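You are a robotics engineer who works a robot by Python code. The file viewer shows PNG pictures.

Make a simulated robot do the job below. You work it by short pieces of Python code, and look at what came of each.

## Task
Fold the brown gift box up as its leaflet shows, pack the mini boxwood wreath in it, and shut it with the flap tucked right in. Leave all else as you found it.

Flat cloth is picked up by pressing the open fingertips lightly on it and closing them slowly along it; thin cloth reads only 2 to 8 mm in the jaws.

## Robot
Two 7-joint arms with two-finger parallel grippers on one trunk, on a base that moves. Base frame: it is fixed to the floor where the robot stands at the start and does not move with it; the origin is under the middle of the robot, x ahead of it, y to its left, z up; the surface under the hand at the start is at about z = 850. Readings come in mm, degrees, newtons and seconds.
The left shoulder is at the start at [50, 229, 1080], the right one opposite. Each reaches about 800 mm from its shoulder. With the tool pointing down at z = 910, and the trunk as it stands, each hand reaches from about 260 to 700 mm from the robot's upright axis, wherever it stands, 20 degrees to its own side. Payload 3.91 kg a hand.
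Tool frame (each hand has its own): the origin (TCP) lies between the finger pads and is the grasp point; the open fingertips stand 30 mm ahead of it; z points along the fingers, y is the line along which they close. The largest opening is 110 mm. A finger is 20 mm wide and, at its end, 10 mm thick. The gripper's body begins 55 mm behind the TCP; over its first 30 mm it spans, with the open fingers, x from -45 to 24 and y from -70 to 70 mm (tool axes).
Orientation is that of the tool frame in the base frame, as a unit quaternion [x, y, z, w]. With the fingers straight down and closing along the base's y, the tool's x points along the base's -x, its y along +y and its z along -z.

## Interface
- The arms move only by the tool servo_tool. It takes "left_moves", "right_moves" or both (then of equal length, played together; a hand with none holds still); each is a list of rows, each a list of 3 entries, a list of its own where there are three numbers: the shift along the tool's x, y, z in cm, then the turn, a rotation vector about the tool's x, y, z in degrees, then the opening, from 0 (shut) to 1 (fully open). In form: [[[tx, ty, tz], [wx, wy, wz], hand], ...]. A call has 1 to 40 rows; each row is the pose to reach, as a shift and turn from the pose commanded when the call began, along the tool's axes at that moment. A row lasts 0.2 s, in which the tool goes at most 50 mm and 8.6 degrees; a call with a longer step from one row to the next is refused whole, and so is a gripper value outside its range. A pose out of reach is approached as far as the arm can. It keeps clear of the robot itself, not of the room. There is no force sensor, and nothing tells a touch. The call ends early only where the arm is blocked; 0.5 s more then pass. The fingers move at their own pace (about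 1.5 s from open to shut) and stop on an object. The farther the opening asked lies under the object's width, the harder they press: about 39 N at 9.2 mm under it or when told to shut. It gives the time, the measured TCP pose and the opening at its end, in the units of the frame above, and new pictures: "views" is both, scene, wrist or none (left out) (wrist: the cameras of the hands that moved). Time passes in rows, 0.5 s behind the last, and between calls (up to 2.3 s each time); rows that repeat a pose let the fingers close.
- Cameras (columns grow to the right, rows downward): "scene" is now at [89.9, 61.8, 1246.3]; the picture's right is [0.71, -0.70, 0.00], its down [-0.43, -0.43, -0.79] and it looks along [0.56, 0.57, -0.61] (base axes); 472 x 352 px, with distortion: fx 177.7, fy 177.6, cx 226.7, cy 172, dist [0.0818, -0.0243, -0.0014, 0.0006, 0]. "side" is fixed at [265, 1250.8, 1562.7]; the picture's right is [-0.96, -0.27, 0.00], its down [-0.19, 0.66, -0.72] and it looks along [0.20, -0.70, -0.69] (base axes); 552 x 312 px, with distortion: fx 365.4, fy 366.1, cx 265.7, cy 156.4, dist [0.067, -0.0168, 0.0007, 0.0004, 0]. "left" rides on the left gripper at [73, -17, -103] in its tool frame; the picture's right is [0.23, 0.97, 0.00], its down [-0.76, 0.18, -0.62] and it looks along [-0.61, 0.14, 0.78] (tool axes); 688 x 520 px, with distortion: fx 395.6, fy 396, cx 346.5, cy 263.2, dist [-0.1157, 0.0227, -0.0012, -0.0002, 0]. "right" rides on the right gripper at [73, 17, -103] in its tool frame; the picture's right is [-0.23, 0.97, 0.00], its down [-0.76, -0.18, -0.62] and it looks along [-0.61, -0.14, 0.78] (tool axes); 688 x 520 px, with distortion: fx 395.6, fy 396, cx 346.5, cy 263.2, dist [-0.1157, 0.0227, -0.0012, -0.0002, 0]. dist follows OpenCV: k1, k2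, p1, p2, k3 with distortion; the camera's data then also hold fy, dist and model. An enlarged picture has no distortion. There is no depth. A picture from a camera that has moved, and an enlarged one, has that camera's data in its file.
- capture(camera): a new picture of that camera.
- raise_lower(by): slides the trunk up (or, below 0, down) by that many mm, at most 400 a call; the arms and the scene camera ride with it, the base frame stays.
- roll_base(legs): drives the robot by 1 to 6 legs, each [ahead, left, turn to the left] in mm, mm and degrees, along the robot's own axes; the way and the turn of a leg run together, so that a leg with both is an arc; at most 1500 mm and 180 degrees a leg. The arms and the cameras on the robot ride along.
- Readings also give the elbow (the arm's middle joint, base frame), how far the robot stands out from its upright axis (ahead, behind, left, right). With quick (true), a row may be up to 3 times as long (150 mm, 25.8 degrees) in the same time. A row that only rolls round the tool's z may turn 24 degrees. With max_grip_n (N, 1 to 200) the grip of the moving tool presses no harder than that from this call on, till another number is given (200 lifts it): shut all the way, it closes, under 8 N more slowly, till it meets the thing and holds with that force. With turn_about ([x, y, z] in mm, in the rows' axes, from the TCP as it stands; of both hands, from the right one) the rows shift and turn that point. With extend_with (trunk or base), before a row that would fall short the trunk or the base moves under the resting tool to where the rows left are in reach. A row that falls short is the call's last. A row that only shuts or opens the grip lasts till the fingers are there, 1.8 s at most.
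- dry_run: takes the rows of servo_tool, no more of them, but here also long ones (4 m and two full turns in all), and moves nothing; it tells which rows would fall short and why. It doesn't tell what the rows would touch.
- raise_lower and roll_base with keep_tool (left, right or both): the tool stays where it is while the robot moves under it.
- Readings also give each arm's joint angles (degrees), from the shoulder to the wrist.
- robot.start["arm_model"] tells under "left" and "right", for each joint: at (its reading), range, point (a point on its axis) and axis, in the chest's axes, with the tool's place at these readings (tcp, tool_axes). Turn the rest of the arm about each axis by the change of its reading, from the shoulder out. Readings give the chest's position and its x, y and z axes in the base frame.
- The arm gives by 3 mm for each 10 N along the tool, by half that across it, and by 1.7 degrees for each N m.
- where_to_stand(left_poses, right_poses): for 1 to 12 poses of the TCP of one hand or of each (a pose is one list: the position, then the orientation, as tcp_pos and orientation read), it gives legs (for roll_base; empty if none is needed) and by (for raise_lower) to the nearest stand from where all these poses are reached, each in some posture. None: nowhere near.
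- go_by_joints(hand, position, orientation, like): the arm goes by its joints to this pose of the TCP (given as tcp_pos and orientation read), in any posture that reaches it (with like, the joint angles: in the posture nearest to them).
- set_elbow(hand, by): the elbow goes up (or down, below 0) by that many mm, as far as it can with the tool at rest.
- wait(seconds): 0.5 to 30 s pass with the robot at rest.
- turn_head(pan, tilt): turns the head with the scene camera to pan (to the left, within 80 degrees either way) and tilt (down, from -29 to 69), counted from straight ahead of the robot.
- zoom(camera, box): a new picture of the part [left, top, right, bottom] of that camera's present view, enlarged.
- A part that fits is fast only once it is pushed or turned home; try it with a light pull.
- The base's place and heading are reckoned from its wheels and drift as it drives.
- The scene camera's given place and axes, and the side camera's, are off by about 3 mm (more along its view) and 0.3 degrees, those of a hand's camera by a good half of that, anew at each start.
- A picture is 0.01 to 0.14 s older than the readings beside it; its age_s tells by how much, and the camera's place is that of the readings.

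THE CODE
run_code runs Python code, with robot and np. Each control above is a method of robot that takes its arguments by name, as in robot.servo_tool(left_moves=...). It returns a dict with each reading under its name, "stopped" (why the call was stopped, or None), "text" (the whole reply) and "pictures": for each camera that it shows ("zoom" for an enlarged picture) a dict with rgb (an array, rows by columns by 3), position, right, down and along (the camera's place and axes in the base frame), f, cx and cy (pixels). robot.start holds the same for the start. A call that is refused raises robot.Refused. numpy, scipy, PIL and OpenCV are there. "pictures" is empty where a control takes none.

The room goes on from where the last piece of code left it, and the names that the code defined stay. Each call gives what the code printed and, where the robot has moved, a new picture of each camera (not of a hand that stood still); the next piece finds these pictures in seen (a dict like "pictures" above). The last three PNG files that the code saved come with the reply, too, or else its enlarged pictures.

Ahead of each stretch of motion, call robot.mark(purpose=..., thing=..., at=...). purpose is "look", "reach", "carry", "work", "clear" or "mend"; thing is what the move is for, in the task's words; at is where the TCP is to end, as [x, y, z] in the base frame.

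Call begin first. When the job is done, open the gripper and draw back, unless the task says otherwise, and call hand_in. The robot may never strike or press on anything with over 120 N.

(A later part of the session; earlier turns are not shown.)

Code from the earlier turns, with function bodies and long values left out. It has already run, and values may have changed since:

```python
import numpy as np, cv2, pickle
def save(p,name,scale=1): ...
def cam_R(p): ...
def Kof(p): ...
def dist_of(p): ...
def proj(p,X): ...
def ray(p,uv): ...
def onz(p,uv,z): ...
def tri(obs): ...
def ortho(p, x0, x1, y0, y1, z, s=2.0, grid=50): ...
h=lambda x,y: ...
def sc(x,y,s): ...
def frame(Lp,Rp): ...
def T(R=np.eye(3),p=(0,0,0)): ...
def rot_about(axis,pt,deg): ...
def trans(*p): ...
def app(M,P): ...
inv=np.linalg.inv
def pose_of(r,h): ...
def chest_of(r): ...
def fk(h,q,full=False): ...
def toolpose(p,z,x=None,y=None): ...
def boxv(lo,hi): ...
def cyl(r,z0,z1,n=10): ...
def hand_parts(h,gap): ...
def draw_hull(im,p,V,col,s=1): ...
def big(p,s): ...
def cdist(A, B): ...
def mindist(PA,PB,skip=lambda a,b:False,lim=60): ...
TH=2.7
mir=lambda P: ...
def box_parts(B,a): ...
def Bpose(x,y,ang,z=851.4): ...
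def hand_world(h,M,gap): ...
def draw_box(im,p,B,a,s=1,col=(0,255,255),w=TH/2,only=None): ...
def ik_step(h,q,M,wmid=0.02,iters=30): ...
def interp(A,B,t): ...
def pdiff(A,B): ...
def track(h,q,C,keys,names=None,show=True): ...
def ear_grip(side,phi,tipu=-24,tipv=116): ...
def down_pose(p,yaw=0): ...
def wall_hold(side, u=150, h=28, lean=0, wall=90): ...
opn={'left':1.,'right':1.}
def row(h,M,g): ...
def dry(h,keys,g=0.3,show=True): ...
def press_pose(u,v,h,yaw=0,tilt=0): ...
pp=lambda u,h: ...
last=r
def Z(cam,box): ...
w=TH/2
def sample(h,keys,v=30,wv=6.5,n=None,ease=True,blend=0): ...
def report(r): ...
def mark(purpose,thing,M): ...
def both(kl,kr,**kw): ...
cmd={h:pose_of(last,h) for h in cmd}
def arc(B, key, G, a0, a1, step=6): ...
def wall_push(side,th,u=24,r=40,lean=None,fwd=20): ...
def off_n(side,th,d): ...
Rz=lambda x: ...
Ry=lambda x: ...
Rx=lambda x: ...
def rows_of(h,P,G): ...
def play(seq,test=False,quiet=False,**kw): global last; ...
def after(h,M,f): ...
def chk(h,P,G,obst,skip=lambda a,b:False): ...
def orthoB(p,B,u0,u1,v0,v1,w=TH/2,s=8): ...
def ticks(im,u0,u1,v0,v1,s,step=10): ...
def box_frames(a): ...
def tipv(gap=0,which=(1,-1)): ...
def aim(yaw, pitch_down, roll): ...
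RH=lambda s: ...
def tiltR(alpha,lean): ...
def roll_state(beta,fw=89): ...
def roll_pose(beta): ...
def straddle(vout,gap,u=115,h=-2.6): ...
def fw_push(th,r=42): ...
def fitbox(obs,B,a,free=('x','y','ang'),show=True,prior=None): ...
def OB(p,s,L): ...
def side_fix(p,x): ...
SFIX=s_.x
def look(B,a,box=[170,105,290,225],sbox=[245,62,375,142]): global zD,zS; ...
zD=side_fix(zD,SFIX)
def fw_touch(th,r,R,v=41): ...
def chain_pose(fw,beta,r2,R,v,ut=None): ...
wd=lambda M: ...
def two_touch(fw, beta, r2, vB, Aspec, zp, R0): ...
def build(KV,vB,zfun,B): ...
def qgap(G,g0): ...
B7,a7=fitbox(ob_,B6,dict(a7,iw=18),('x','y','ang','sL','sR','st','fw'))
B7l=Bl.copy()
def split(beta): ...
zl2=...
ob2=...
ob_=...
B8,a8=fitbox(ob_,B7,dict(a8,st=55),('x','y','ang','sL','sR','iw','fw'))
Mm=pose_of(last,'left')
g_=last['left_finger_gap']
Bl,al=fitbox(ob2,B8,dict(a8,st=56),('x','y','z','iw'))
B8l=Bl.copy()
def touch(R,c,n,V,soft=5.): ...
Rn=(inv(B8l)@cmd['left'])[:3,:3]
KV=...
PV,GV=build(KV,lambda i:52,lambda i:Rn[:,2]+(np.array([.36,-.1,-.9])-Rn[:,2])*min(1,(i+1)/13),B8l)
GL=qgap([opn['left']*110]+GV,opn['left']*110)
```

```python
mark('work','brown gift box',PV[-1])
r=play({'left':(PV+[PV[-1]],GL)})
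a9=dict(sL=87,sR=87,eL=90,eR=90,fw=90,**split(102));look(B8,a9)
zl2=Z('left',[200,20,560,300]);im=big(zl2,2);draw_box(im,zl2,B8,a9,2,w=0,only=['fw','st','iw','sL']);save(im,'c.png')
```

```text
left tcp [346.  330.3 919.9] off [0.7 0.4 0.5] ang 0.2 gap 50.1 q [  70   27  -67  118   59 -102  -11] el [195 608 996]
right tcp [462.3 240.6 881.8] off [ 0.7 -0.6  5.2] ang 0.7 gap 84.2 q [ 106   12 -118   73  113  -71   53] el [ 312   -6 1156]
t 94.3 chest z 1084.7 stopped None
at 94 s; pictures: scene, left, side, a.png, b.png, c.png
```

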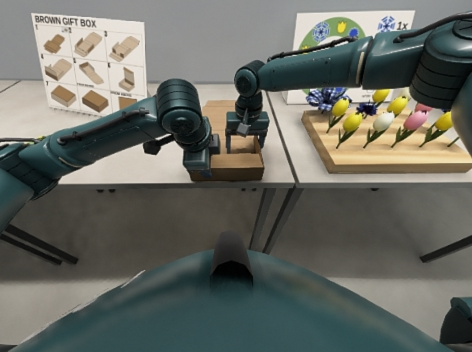

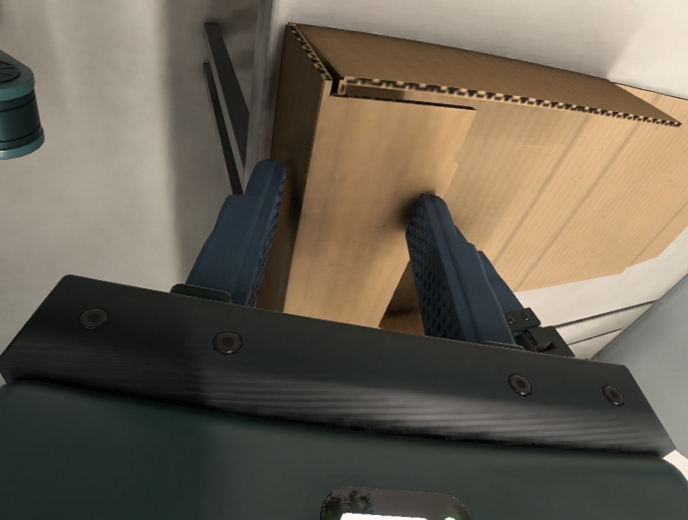

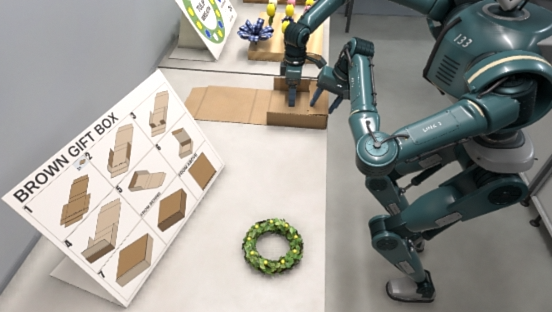

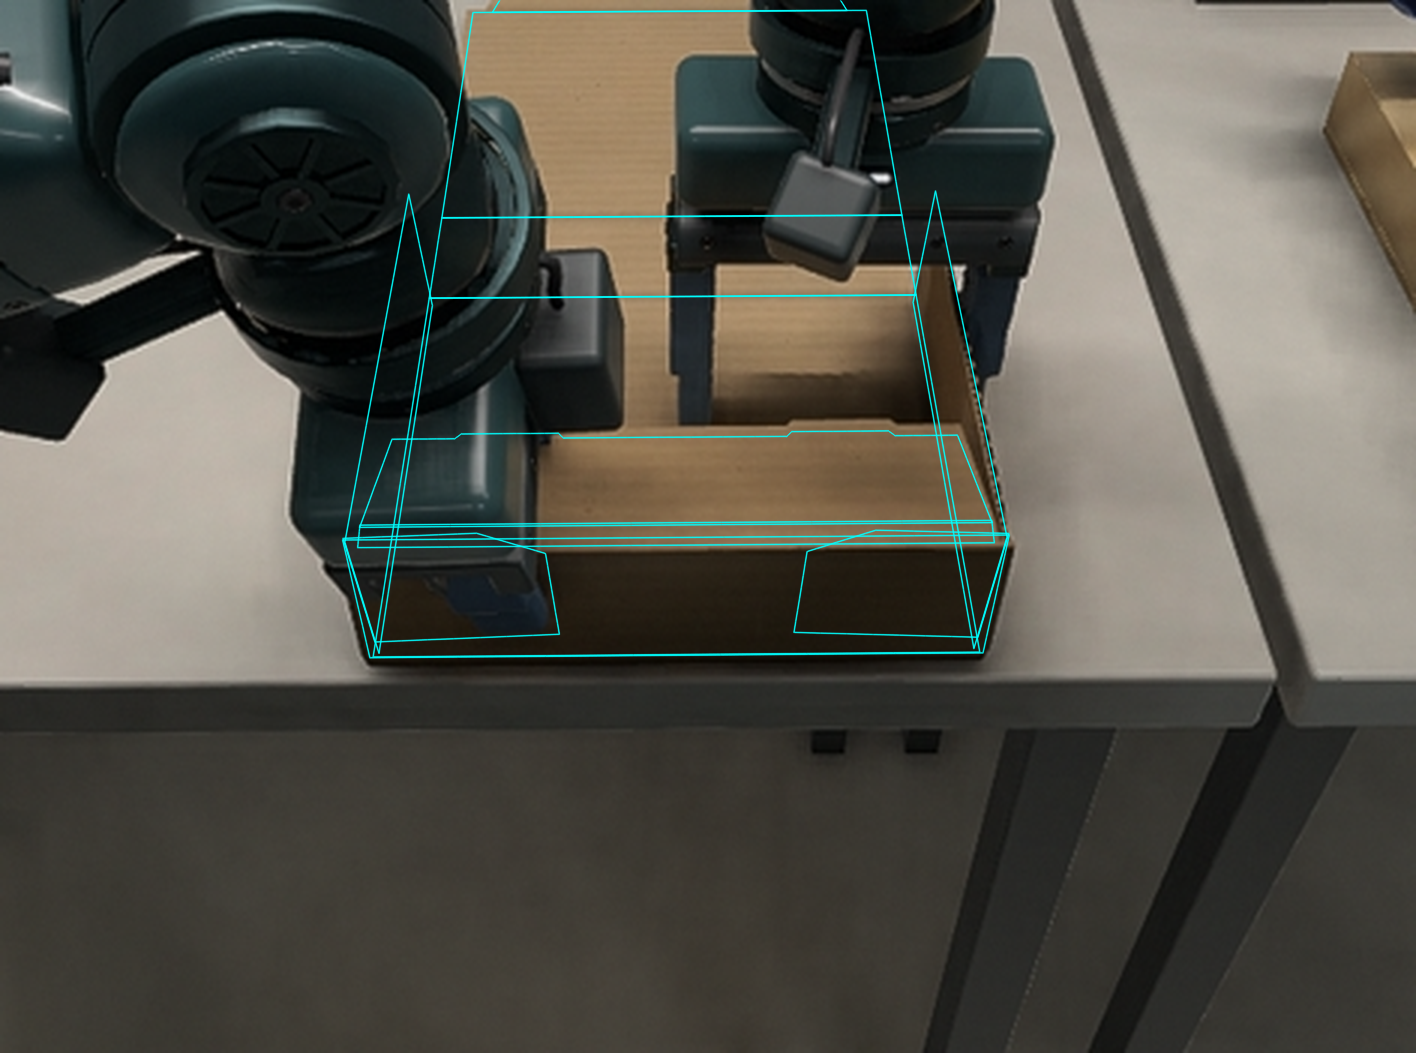

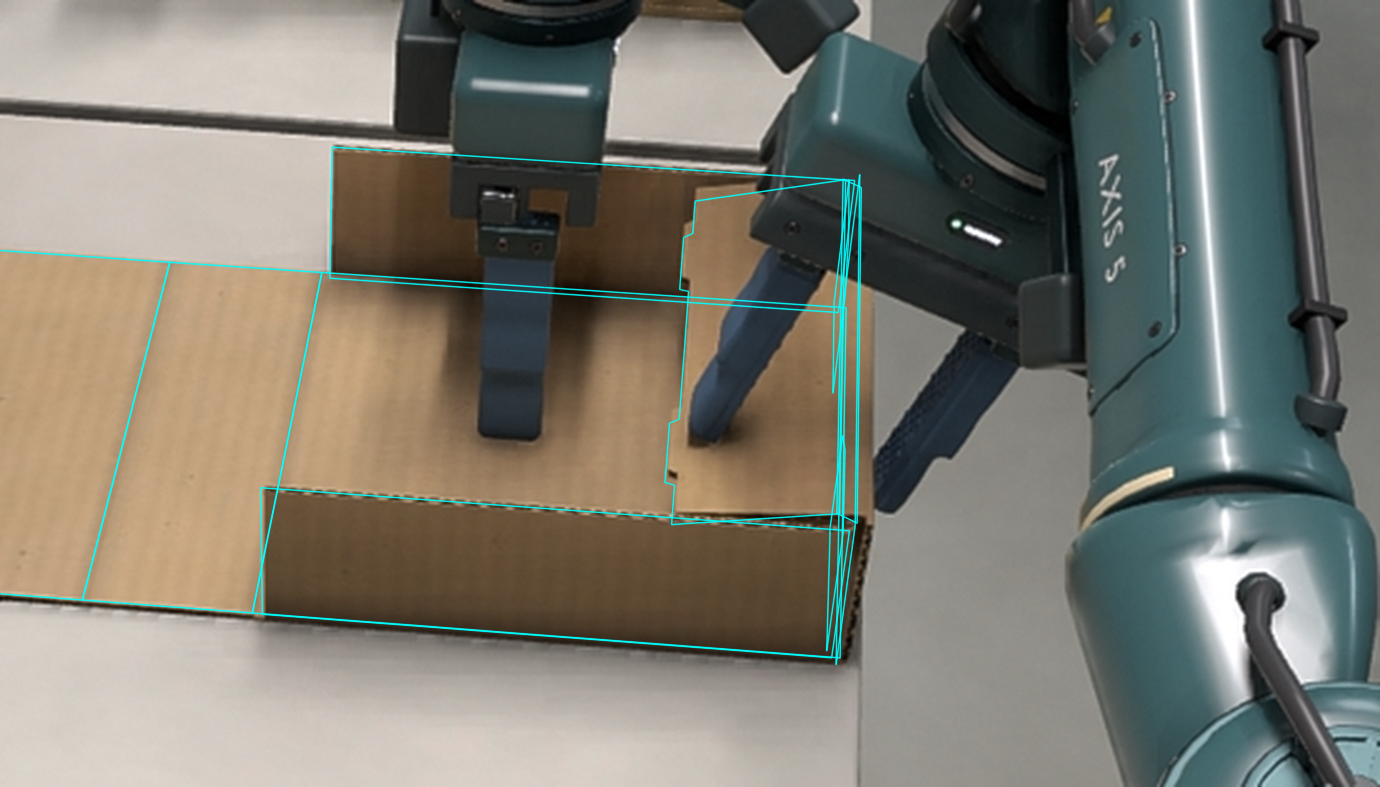

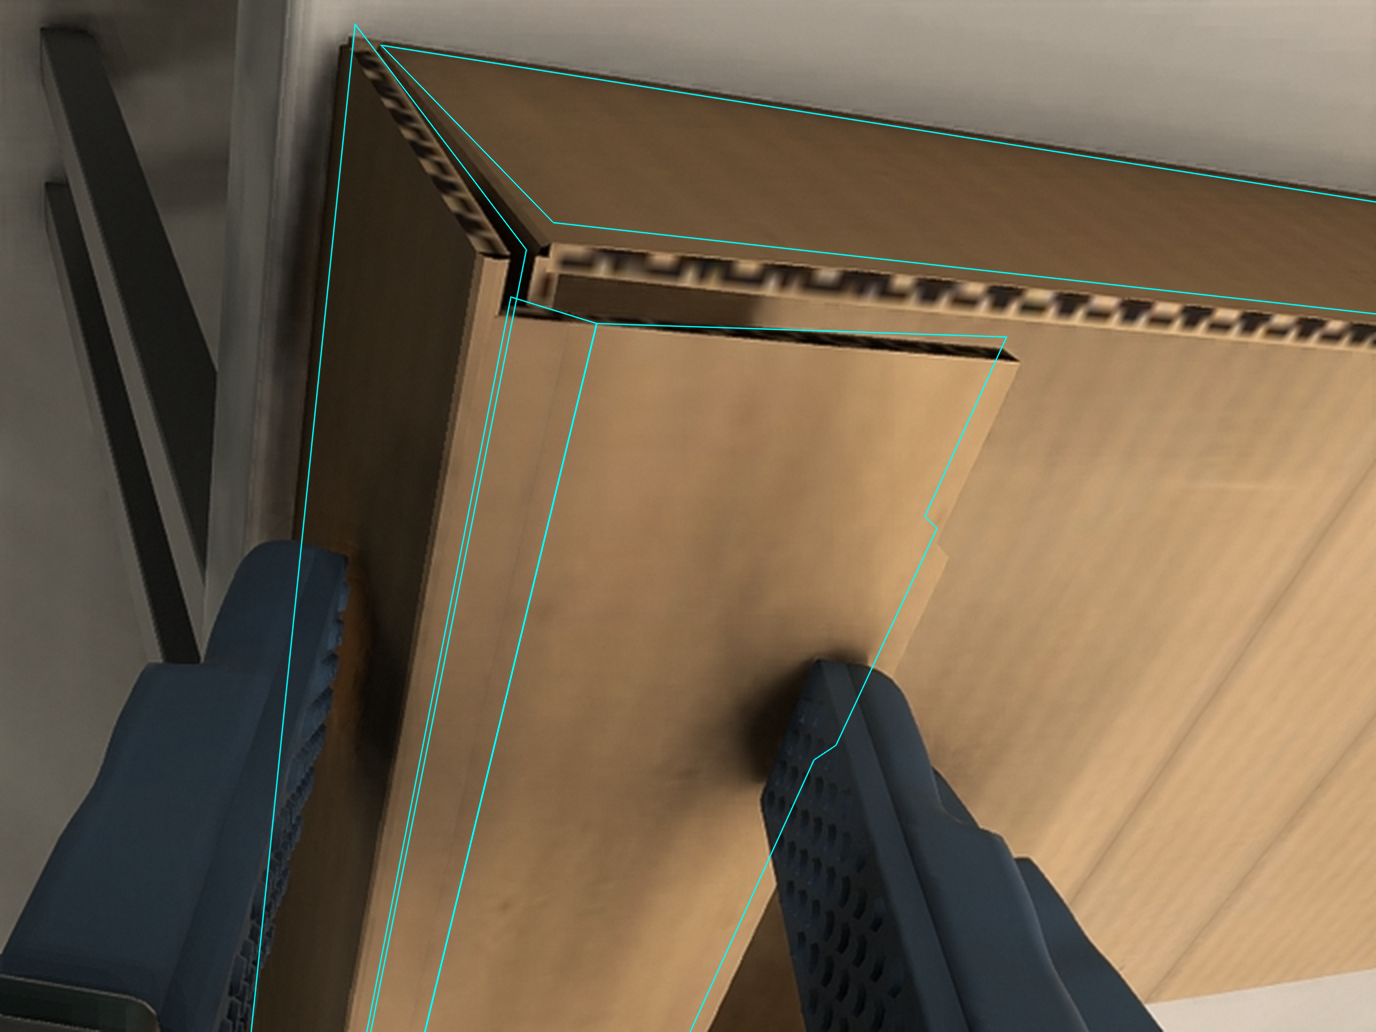

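```python
ob2=OB(zl2,2,[((1019,363),'iw',(-110.4,90.5,-w)),((1000,348),'iw',(-110.4,90.5,w)),((947,556),'iw',(-113.4,68.7,-w)),((552,244),'sL',(3,147.3,-w)),((476,253),'fw',(-52.8,97.4,-w)),((500,316),'st',(-52.8,93.3,-w)),((566,321),'iw',(-59.8,93,-w)),((342,46),'fw',(-.3,97,-w))])
pL=robot.capture(camera='left')['pictures']['left']
ob2+=[(pL,(681,124),'sL',(180,147.3,0)),(pL,(611,80),'sL',(180,96,-w))]
Bl,al=fitbox(ob2,B8,a9,('x','y','z','ang','fw','st','iw','sL'))
Mm=pose_of(last,'left');g_=last['left_finger_gap']
print('B',app(inv(Bl@box_frames(al)['iw'])@Mm,[(x,g_/2+y,30) for x in (-10,10) for y in (0,6.5)]).round(1))
print('A',app(inv(Bl@box_frames(al)['fw'])@Mm,[(x,-g_/2,30) for x in (-10,10)]).round(1))
B9l=Bl.copy();B9l[:3,3]+=cmd['left'][:3,3]-Mm[:3,3];print(B9l[:3,3].round(1),(inv(B9l)@cmd['left']).round(2))
```

```text
{'x': 346.6, 'y': 278.4, 'z': 853.6, 'ang': 9.2, 'fw': 87.6, 'st': 109.0, 'iw': -11.1, 'sL': 88.8} res mm [0.3 0.2 0.3 0.7 0.4 0.6 0.2 0.5 1.4 2. ]
B [[ -97.    38.    -1.6]
 [-102.8   37.9   -4.5]
 [ -98.1   57.9    0.2]
 [-103.9   57.8   -2.7]]
A [[-30.8  38.5  -3.7]
 [-28.9  58.4  -2.9]]
[346.  278.  853.1] [[ 5.000e-02  9.300e-01  3.600e-01  7.710e+00]
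 [ 9.900e-01 -1.000e-02 -1.000e-01  5.134e+01]
 [-9.000e-02  3.600e-01 -9.300e-01  6.629e+01]
 [ 0.000e+00  0.000e+00  0.000e+00  1.000e+00]]
at 94 s; pictures: none, as the robot has not moved
```

```python
for st_ in (60,75,90): Bl,al=fitbox(ob2,B8,dict(a9,st=st_,iw=100-st_),('x','y','z','ang','fw','iw','sL'))
zz=side_fix(Z('side',[305,98,345,130]),SFIX);save(zz,'a.png',2.5)
zz=Z('scene',[225,150,275,187]);save(zz,'b.png',3)
zz=Z('left',[305,60,385,120]);save(zz,'c.png',2)
```

```text
{'x': 346.6, 'y': 278.9, 'z': 853.3, 'ang': 9.2, 'fw': 87.5, 'iw': 42.6, 'sL': 89.3} res mm [0.1 0.1 0.1 0.7 0.3 1.4 2.3 1.2 1.2 2.1]
{'x': 346.6, 'y': 278.7, 'z': 853.4, 'ang': 9.2, 'fw': 87.3, 'iw': 26.8, 'sL': 89.1} res mm [0.2 0.1 0.2 0.7 0.  1.3 1.8 0.9 1.3 2.1]
{'x': 346.6, 'y': 278.5, 'z': 853.5, 'ang': 9.2, 'fw': 87.3, 'iw': 10.4, 'sL': 88.9} res mm [0.3 0.2 0.3 0.7 0.2 1.  1.1 0.7 1.3 2. ]
at 94 s; pictures: a.png, b.png, c.png
```

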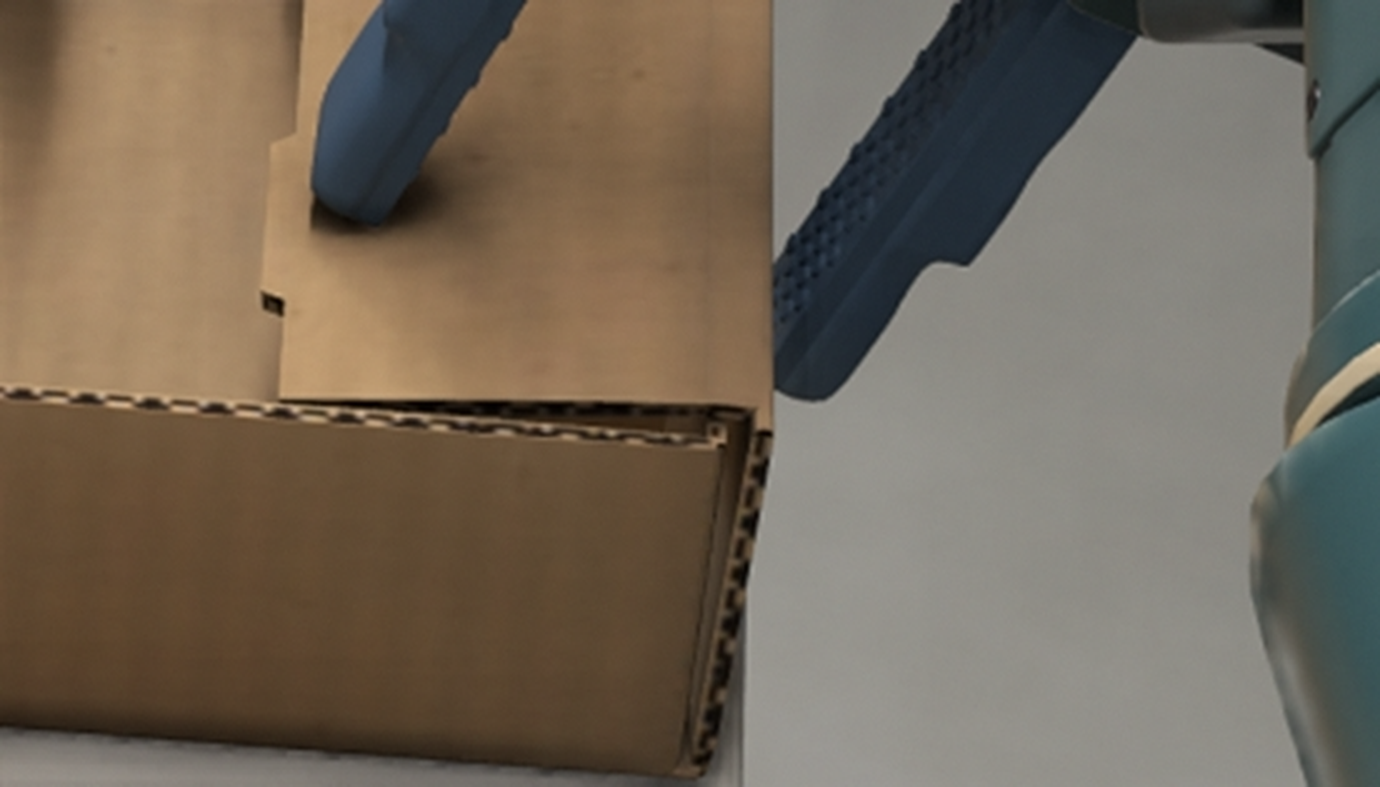

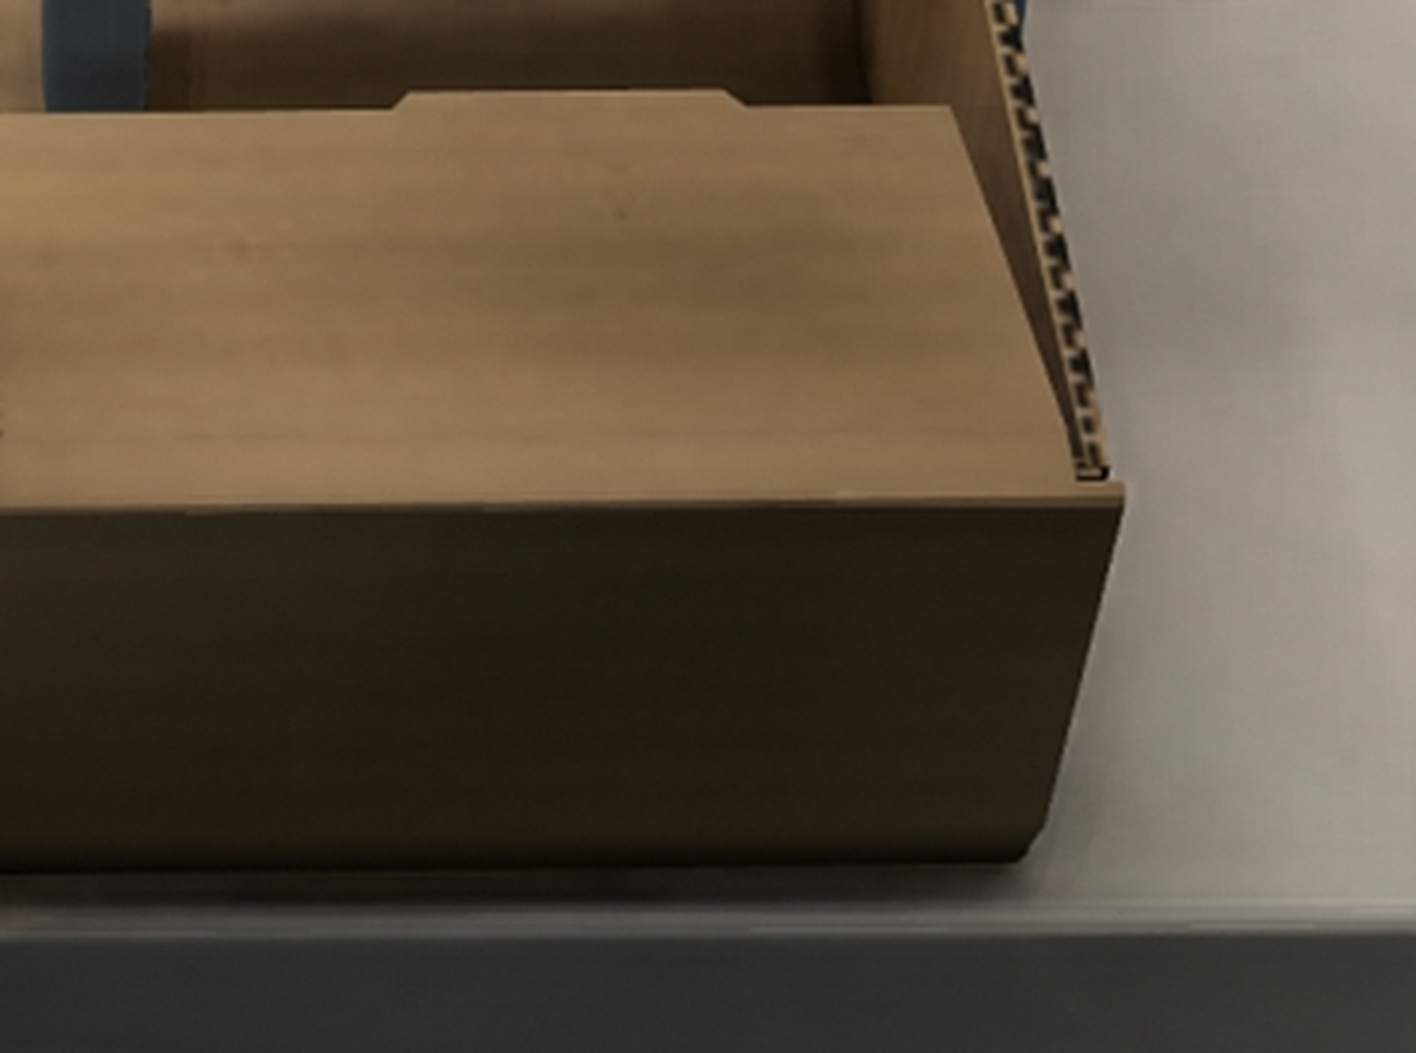

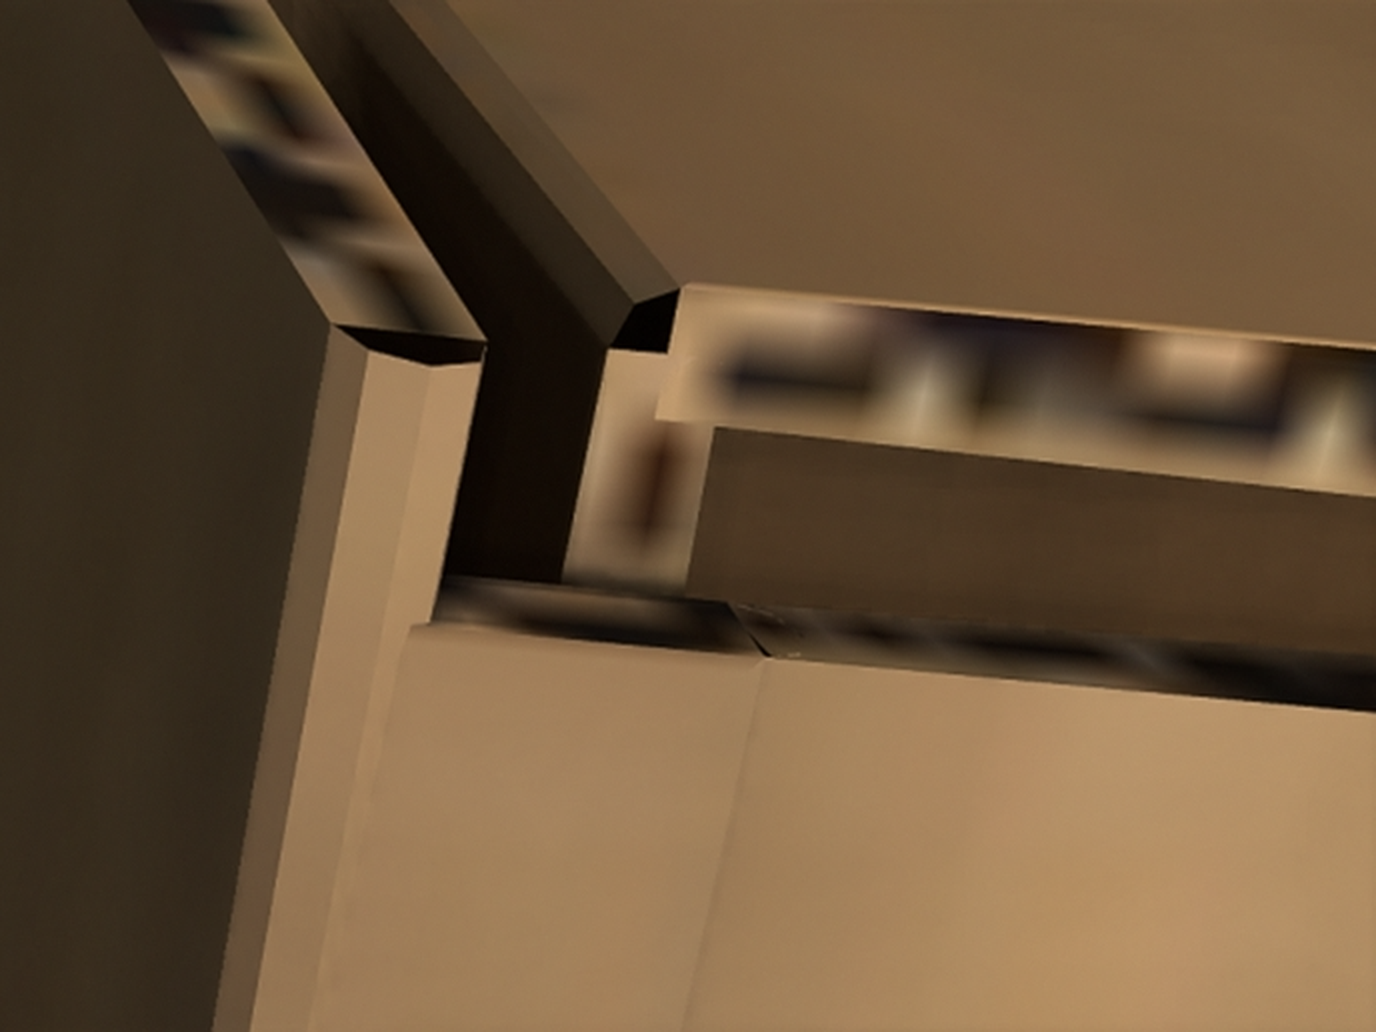

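```python
Bl,al=fitbox(ob2,B8,dict(a9,st=88,iw=12),('x','y','z','ang','fw','iw','sL'))
B9l=Bl.copy();B9l[:3,3]+=cmd['left'][:3,3]-Mm[:3,3];B9l[2,3]-=0.7;print(B9l[:3,3].round(1))
def split(beta): return dict(st=88,iw=beta-88)
def touch(R,c,n,V,soft=1.5):
    W=V@R.T;d=W@n;wt=np.exp(-(d-d.min())/soft);q=(W*wt[:,None]).sum(0)/wt.sum();q+=n*(d.min()-q@n)
    return T(R,c-q)
def fin_pose(beta,alpha,lean,ut,r2=37.5,v=48,fw=90):
    R=tiltR(alpha,lean);F=box_frames(dict(fw=fw,**split(beta)))['iw']
    pB=app(F,(-59.8-r2,v,-TH/2))[0]            # far finger's pad edge
    gap=(pB[0]-ut)/R[0,1]
    return T(R,pB-R[:,1]*gap/2-30*R[:,2]),gap
KF=[(104,20,4,-2.4),(112,17,2,-1.8),(121,13,1,-1.6),(130,9,0,-1.6),(138,5,0,-1.6),(145,2,0,-1.6),(151,0,0,-1.6),(156.5,0,0,-1.6)]
PF=[];GF=[];prev=inv(B9l)@cmd['left'];RHW=hand_world('right',inv(B9l)@cmd['right'],84)
for k in KF:
    M,g=fin_pose(*k);PF.append(B9l@M);GF.append(g);print(k[0],M[:3,3].round(1),round(g,1),np.round(pdiff(prev,M),1),app(M,[(0,-g/2,30),(0,g/2,30)]).round(1).tolist(),mindist(hand_world('left',M,g),RHW)[0]);prev=M
GL=qgap([opn['left']*110]+GF,opn['left']*110);print(np.round(GL,1))
if play({'left':(PF+[PF[-1]],GL)},test=True):
    mark('work','brown gift box',PF[-1])
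    r=play({'left':(PF+[PF[-1]],GL)},max_grip_n=39)
    a9=dict(sL=88,sR=87,eL=90,eR=90,fw=90,**split(156));look(B8,a9)
    zl2=Z('left',[220,10,480,210]);save(zl2,'c.png',2)
```

```text
{'x': 346.6, 'y': 278.5, 'z': 853.5, 'ang': 9.2, 'fw': 87.3, 'iw': 12.6, 'sL': 88.9} res mm [0.3 0.2 0.3 0.7 0.2 1.1 1.2 0.8 1.3 2. ]
[346.  278.1 852.2]
104 [10.3 50.1 64.8] 48.7 [3.7 2.4] [[-2.4, 48.0, 28.3], [43.4, 48.0, 45.0]] 27.9
112 [11.3 49.  61.9] 45.8 [3.2 3.6] [[-1.8, 48.0, 26.6], [42.0, 48.0, 39.9]] 24.3
121 [12.2 48.5 59.1] 42.2 [3.  4.1] [[-1.6, 48.0, 25.1], [39.5, 48.0, 34.6]] 22.5
130 [12.7 48.  56.3] 38.4 [2.8 4.1] [[-1.6, 48.0, 23.7], [36.3, 48.0, 29.7]] 20.6
138 [13.  48.  54.2] 34.5 [2.2 4. ] [[-1.6, 48.0, 22.8], [32.8, 48.0, 25.8]] 20.6
145 [12.8 48.  52.2] 30.9 [1.9 3. ] [[-1.6, 48.0, 21.7], [29.3, 48.0, 22.8]] 20.6
151 [12.2 48.  50.6] 27.7 [1.7 2. ] [[-1.6, 48.0, 20.6], [26.1, 48.0, 20.6]] 20.6
156.5 [10.6 48.  48.9] 24.5 [2.3 0. ] [[-1.6, 48.0, 18.9], [22.9, 48.0, 18.9]] 20.6
[49.9 49.9 45.8 42.2 38.4 34.5 30.9 27.7 24.5]
dry: 9 rows; every row is in reach
left tcp [348.2 327.1 905.2] off [-0.6 -0.1  4.1] ang 0.2 gap 25.8 q [  78   22  -75  100   81 -102  -14] el [ 213  593 1031]
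right tcp [462.2 240.6 881.9] off [ 0.6 -0.6  5.3] ang 0.7 gap 84.4 q [ 105   12 -118   73  113  -71   53] el [ 311   -7 1158]
t 96.4 chest z 1086.4 stopped None
at 96 s; pictures: scene, left, side, a.png, b.png, c.png
```

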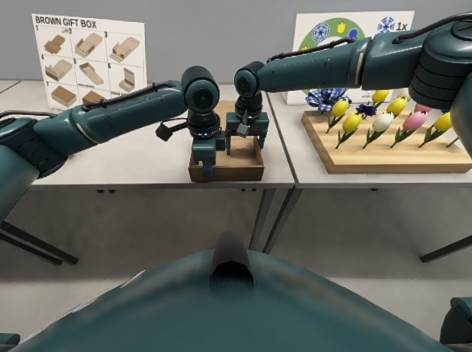

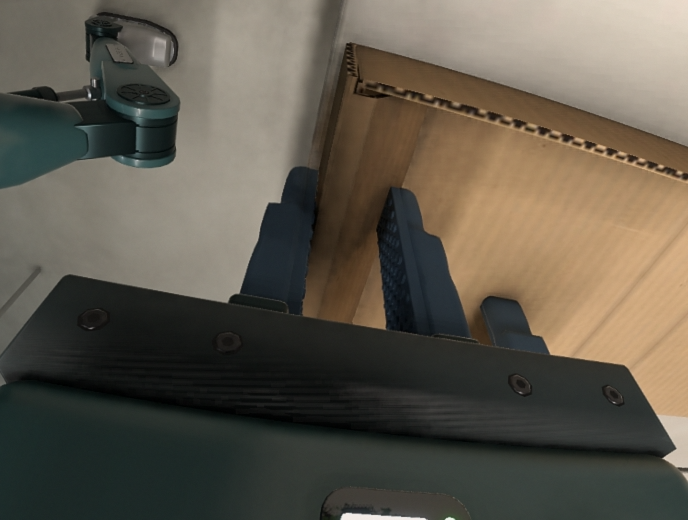

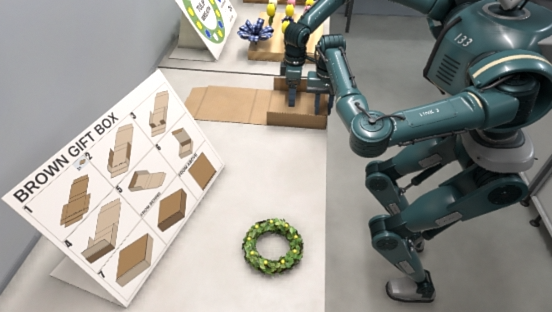

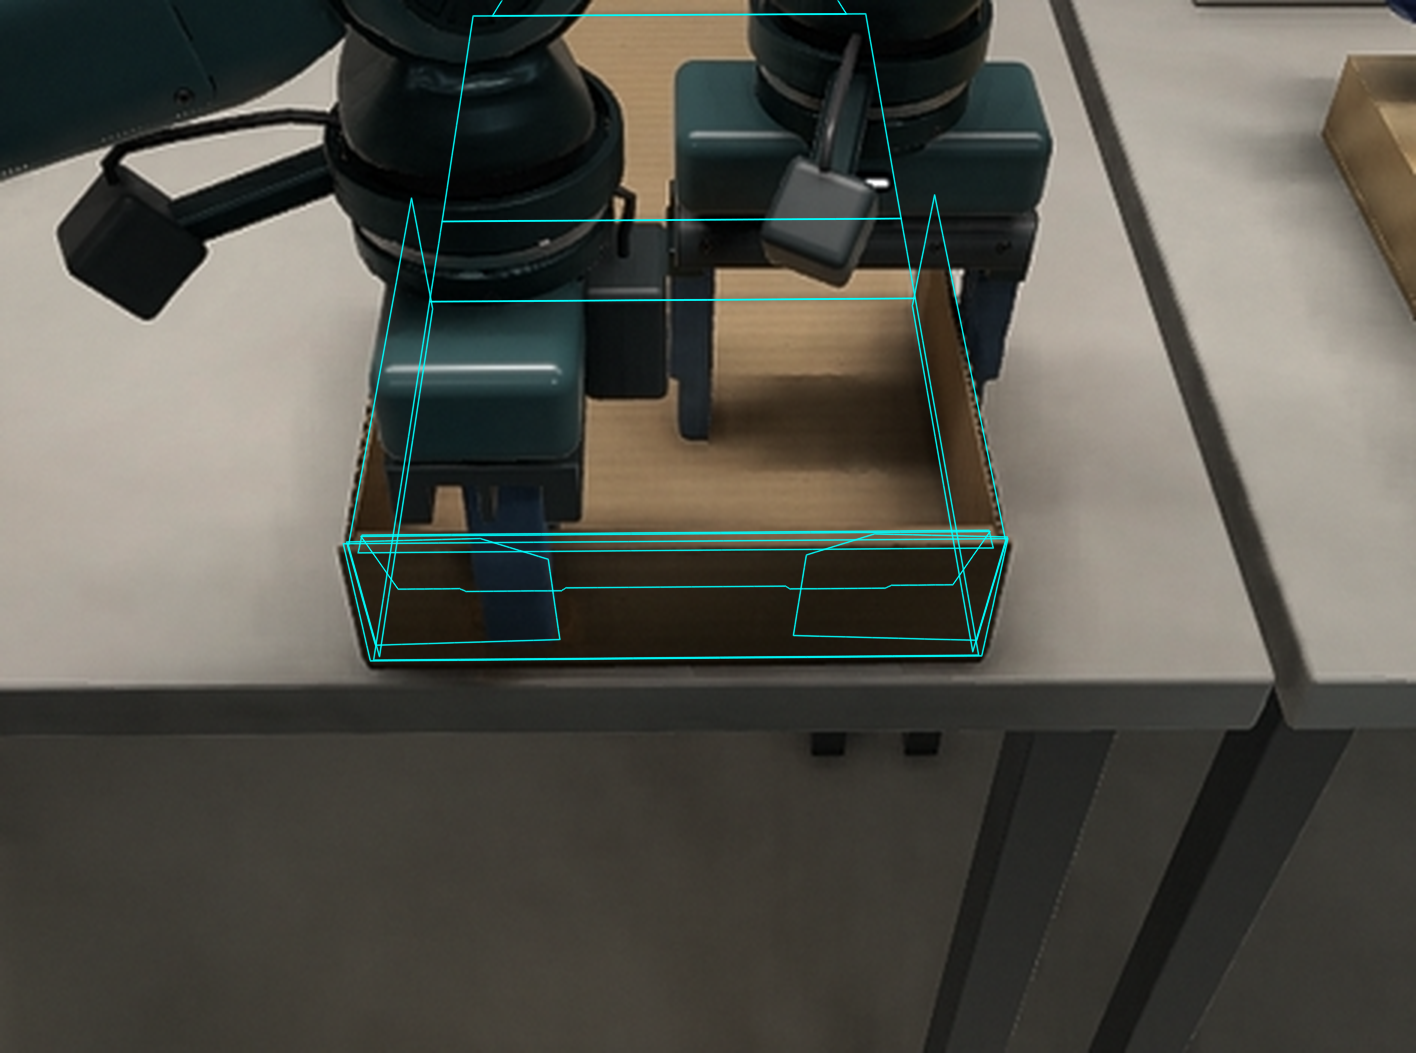

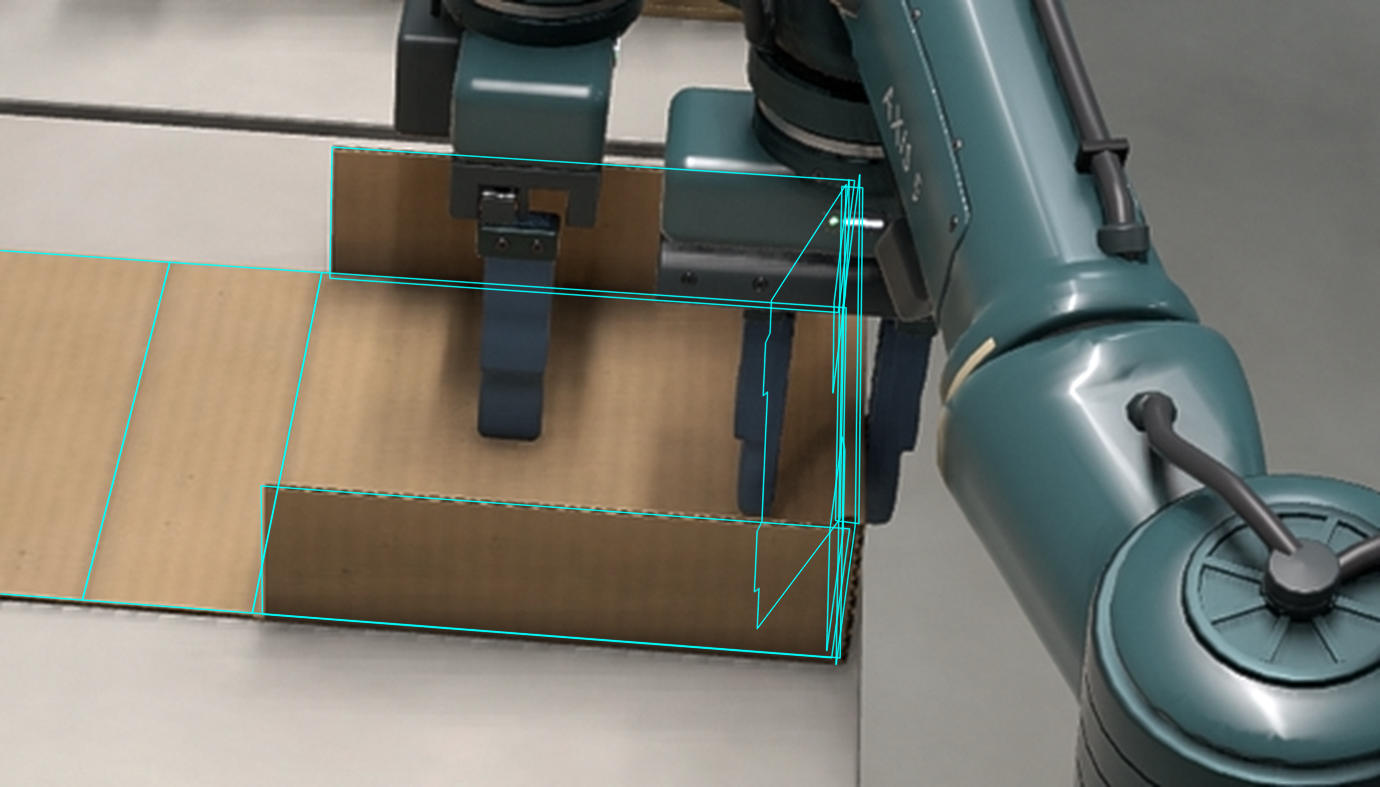

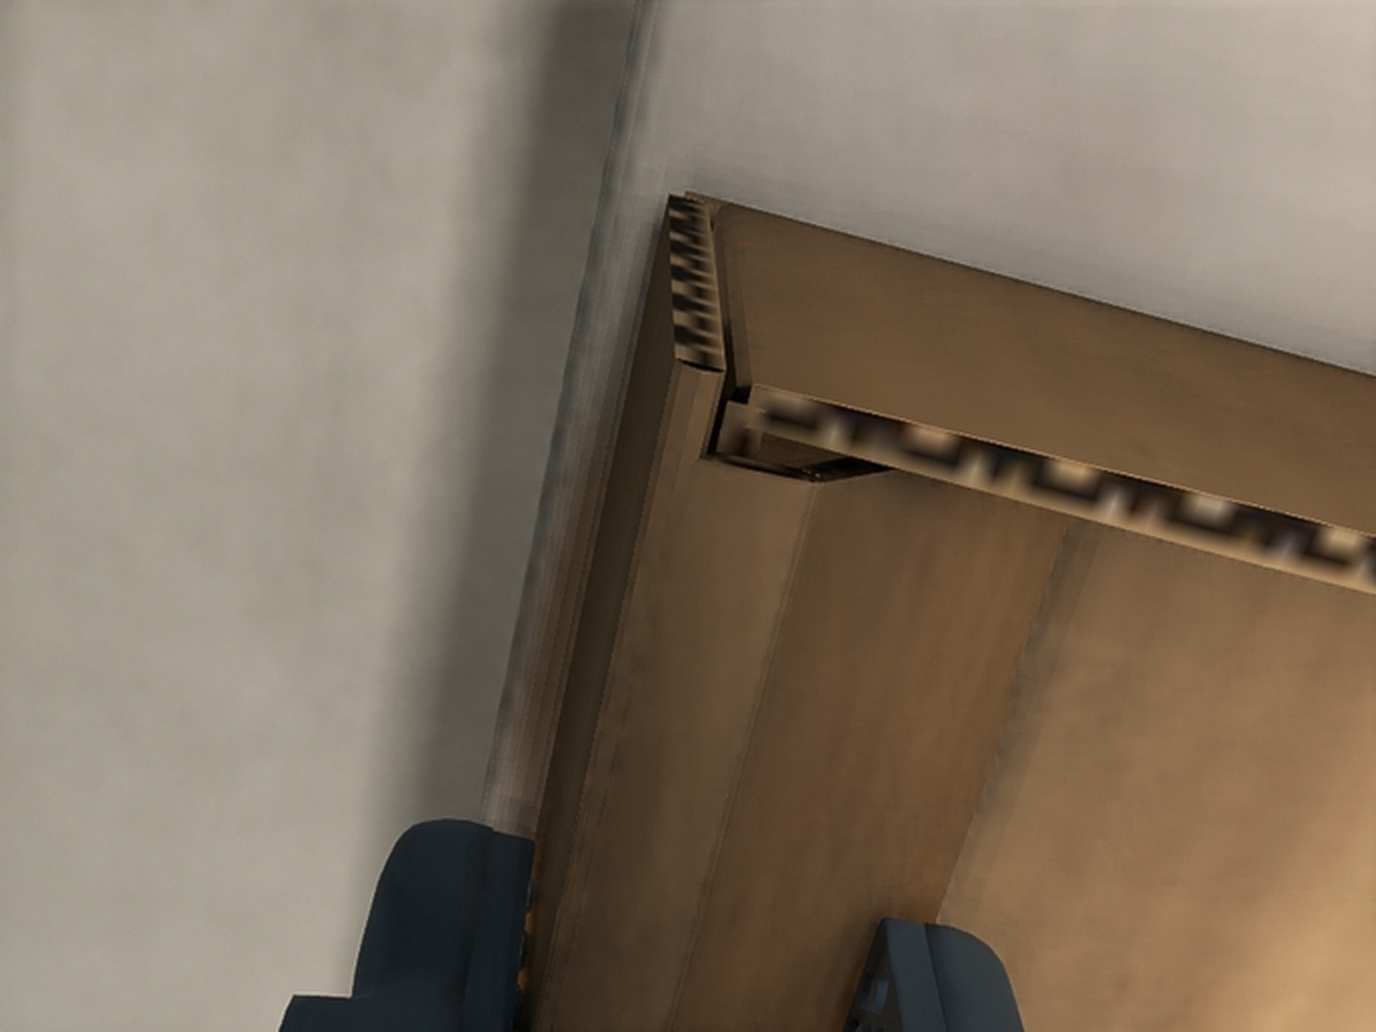

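```python
c=cmd['left']
PF=[c@trans(0,-x,-z) for x,z in ((1.5,1.5),(3.3,2.6),(5.1,3.0),(6.9,3.0),(8.3,2.5),(8.3,2.5))]
GL=[24.5,21,17,13,9,5.5]
mark('work','brown gift box',PF[-1])
r=play({'left':(PF,GL)})
a9=dict(sL=88,sR=87,eL=90,eR=90,fw=90,st=88,iw=90);look(B8,a9)
zl2=Z('left',[220,10,480,210]);save(zl2,'c.png',2)
```

```text
left tcp [343.5 326.  904.4] off [2.9 0.1 0.8] ang 1.4 gap 17.3 q [  79   23  -76  102   81 -101  -12] el [ 212  593 1037]
right tcp [462.3 240.7 881.9] off [ 0.7 -0.5  5.3] ang 0.6 gap 84.4 q [ 105   12 -118   73  113  -71   53] el [ 311   -7 1159]
t 97.9 chest z 1087.6 stopped None
at 98 s; pictures: scene, left, side, a.png, b.png, c.png
```

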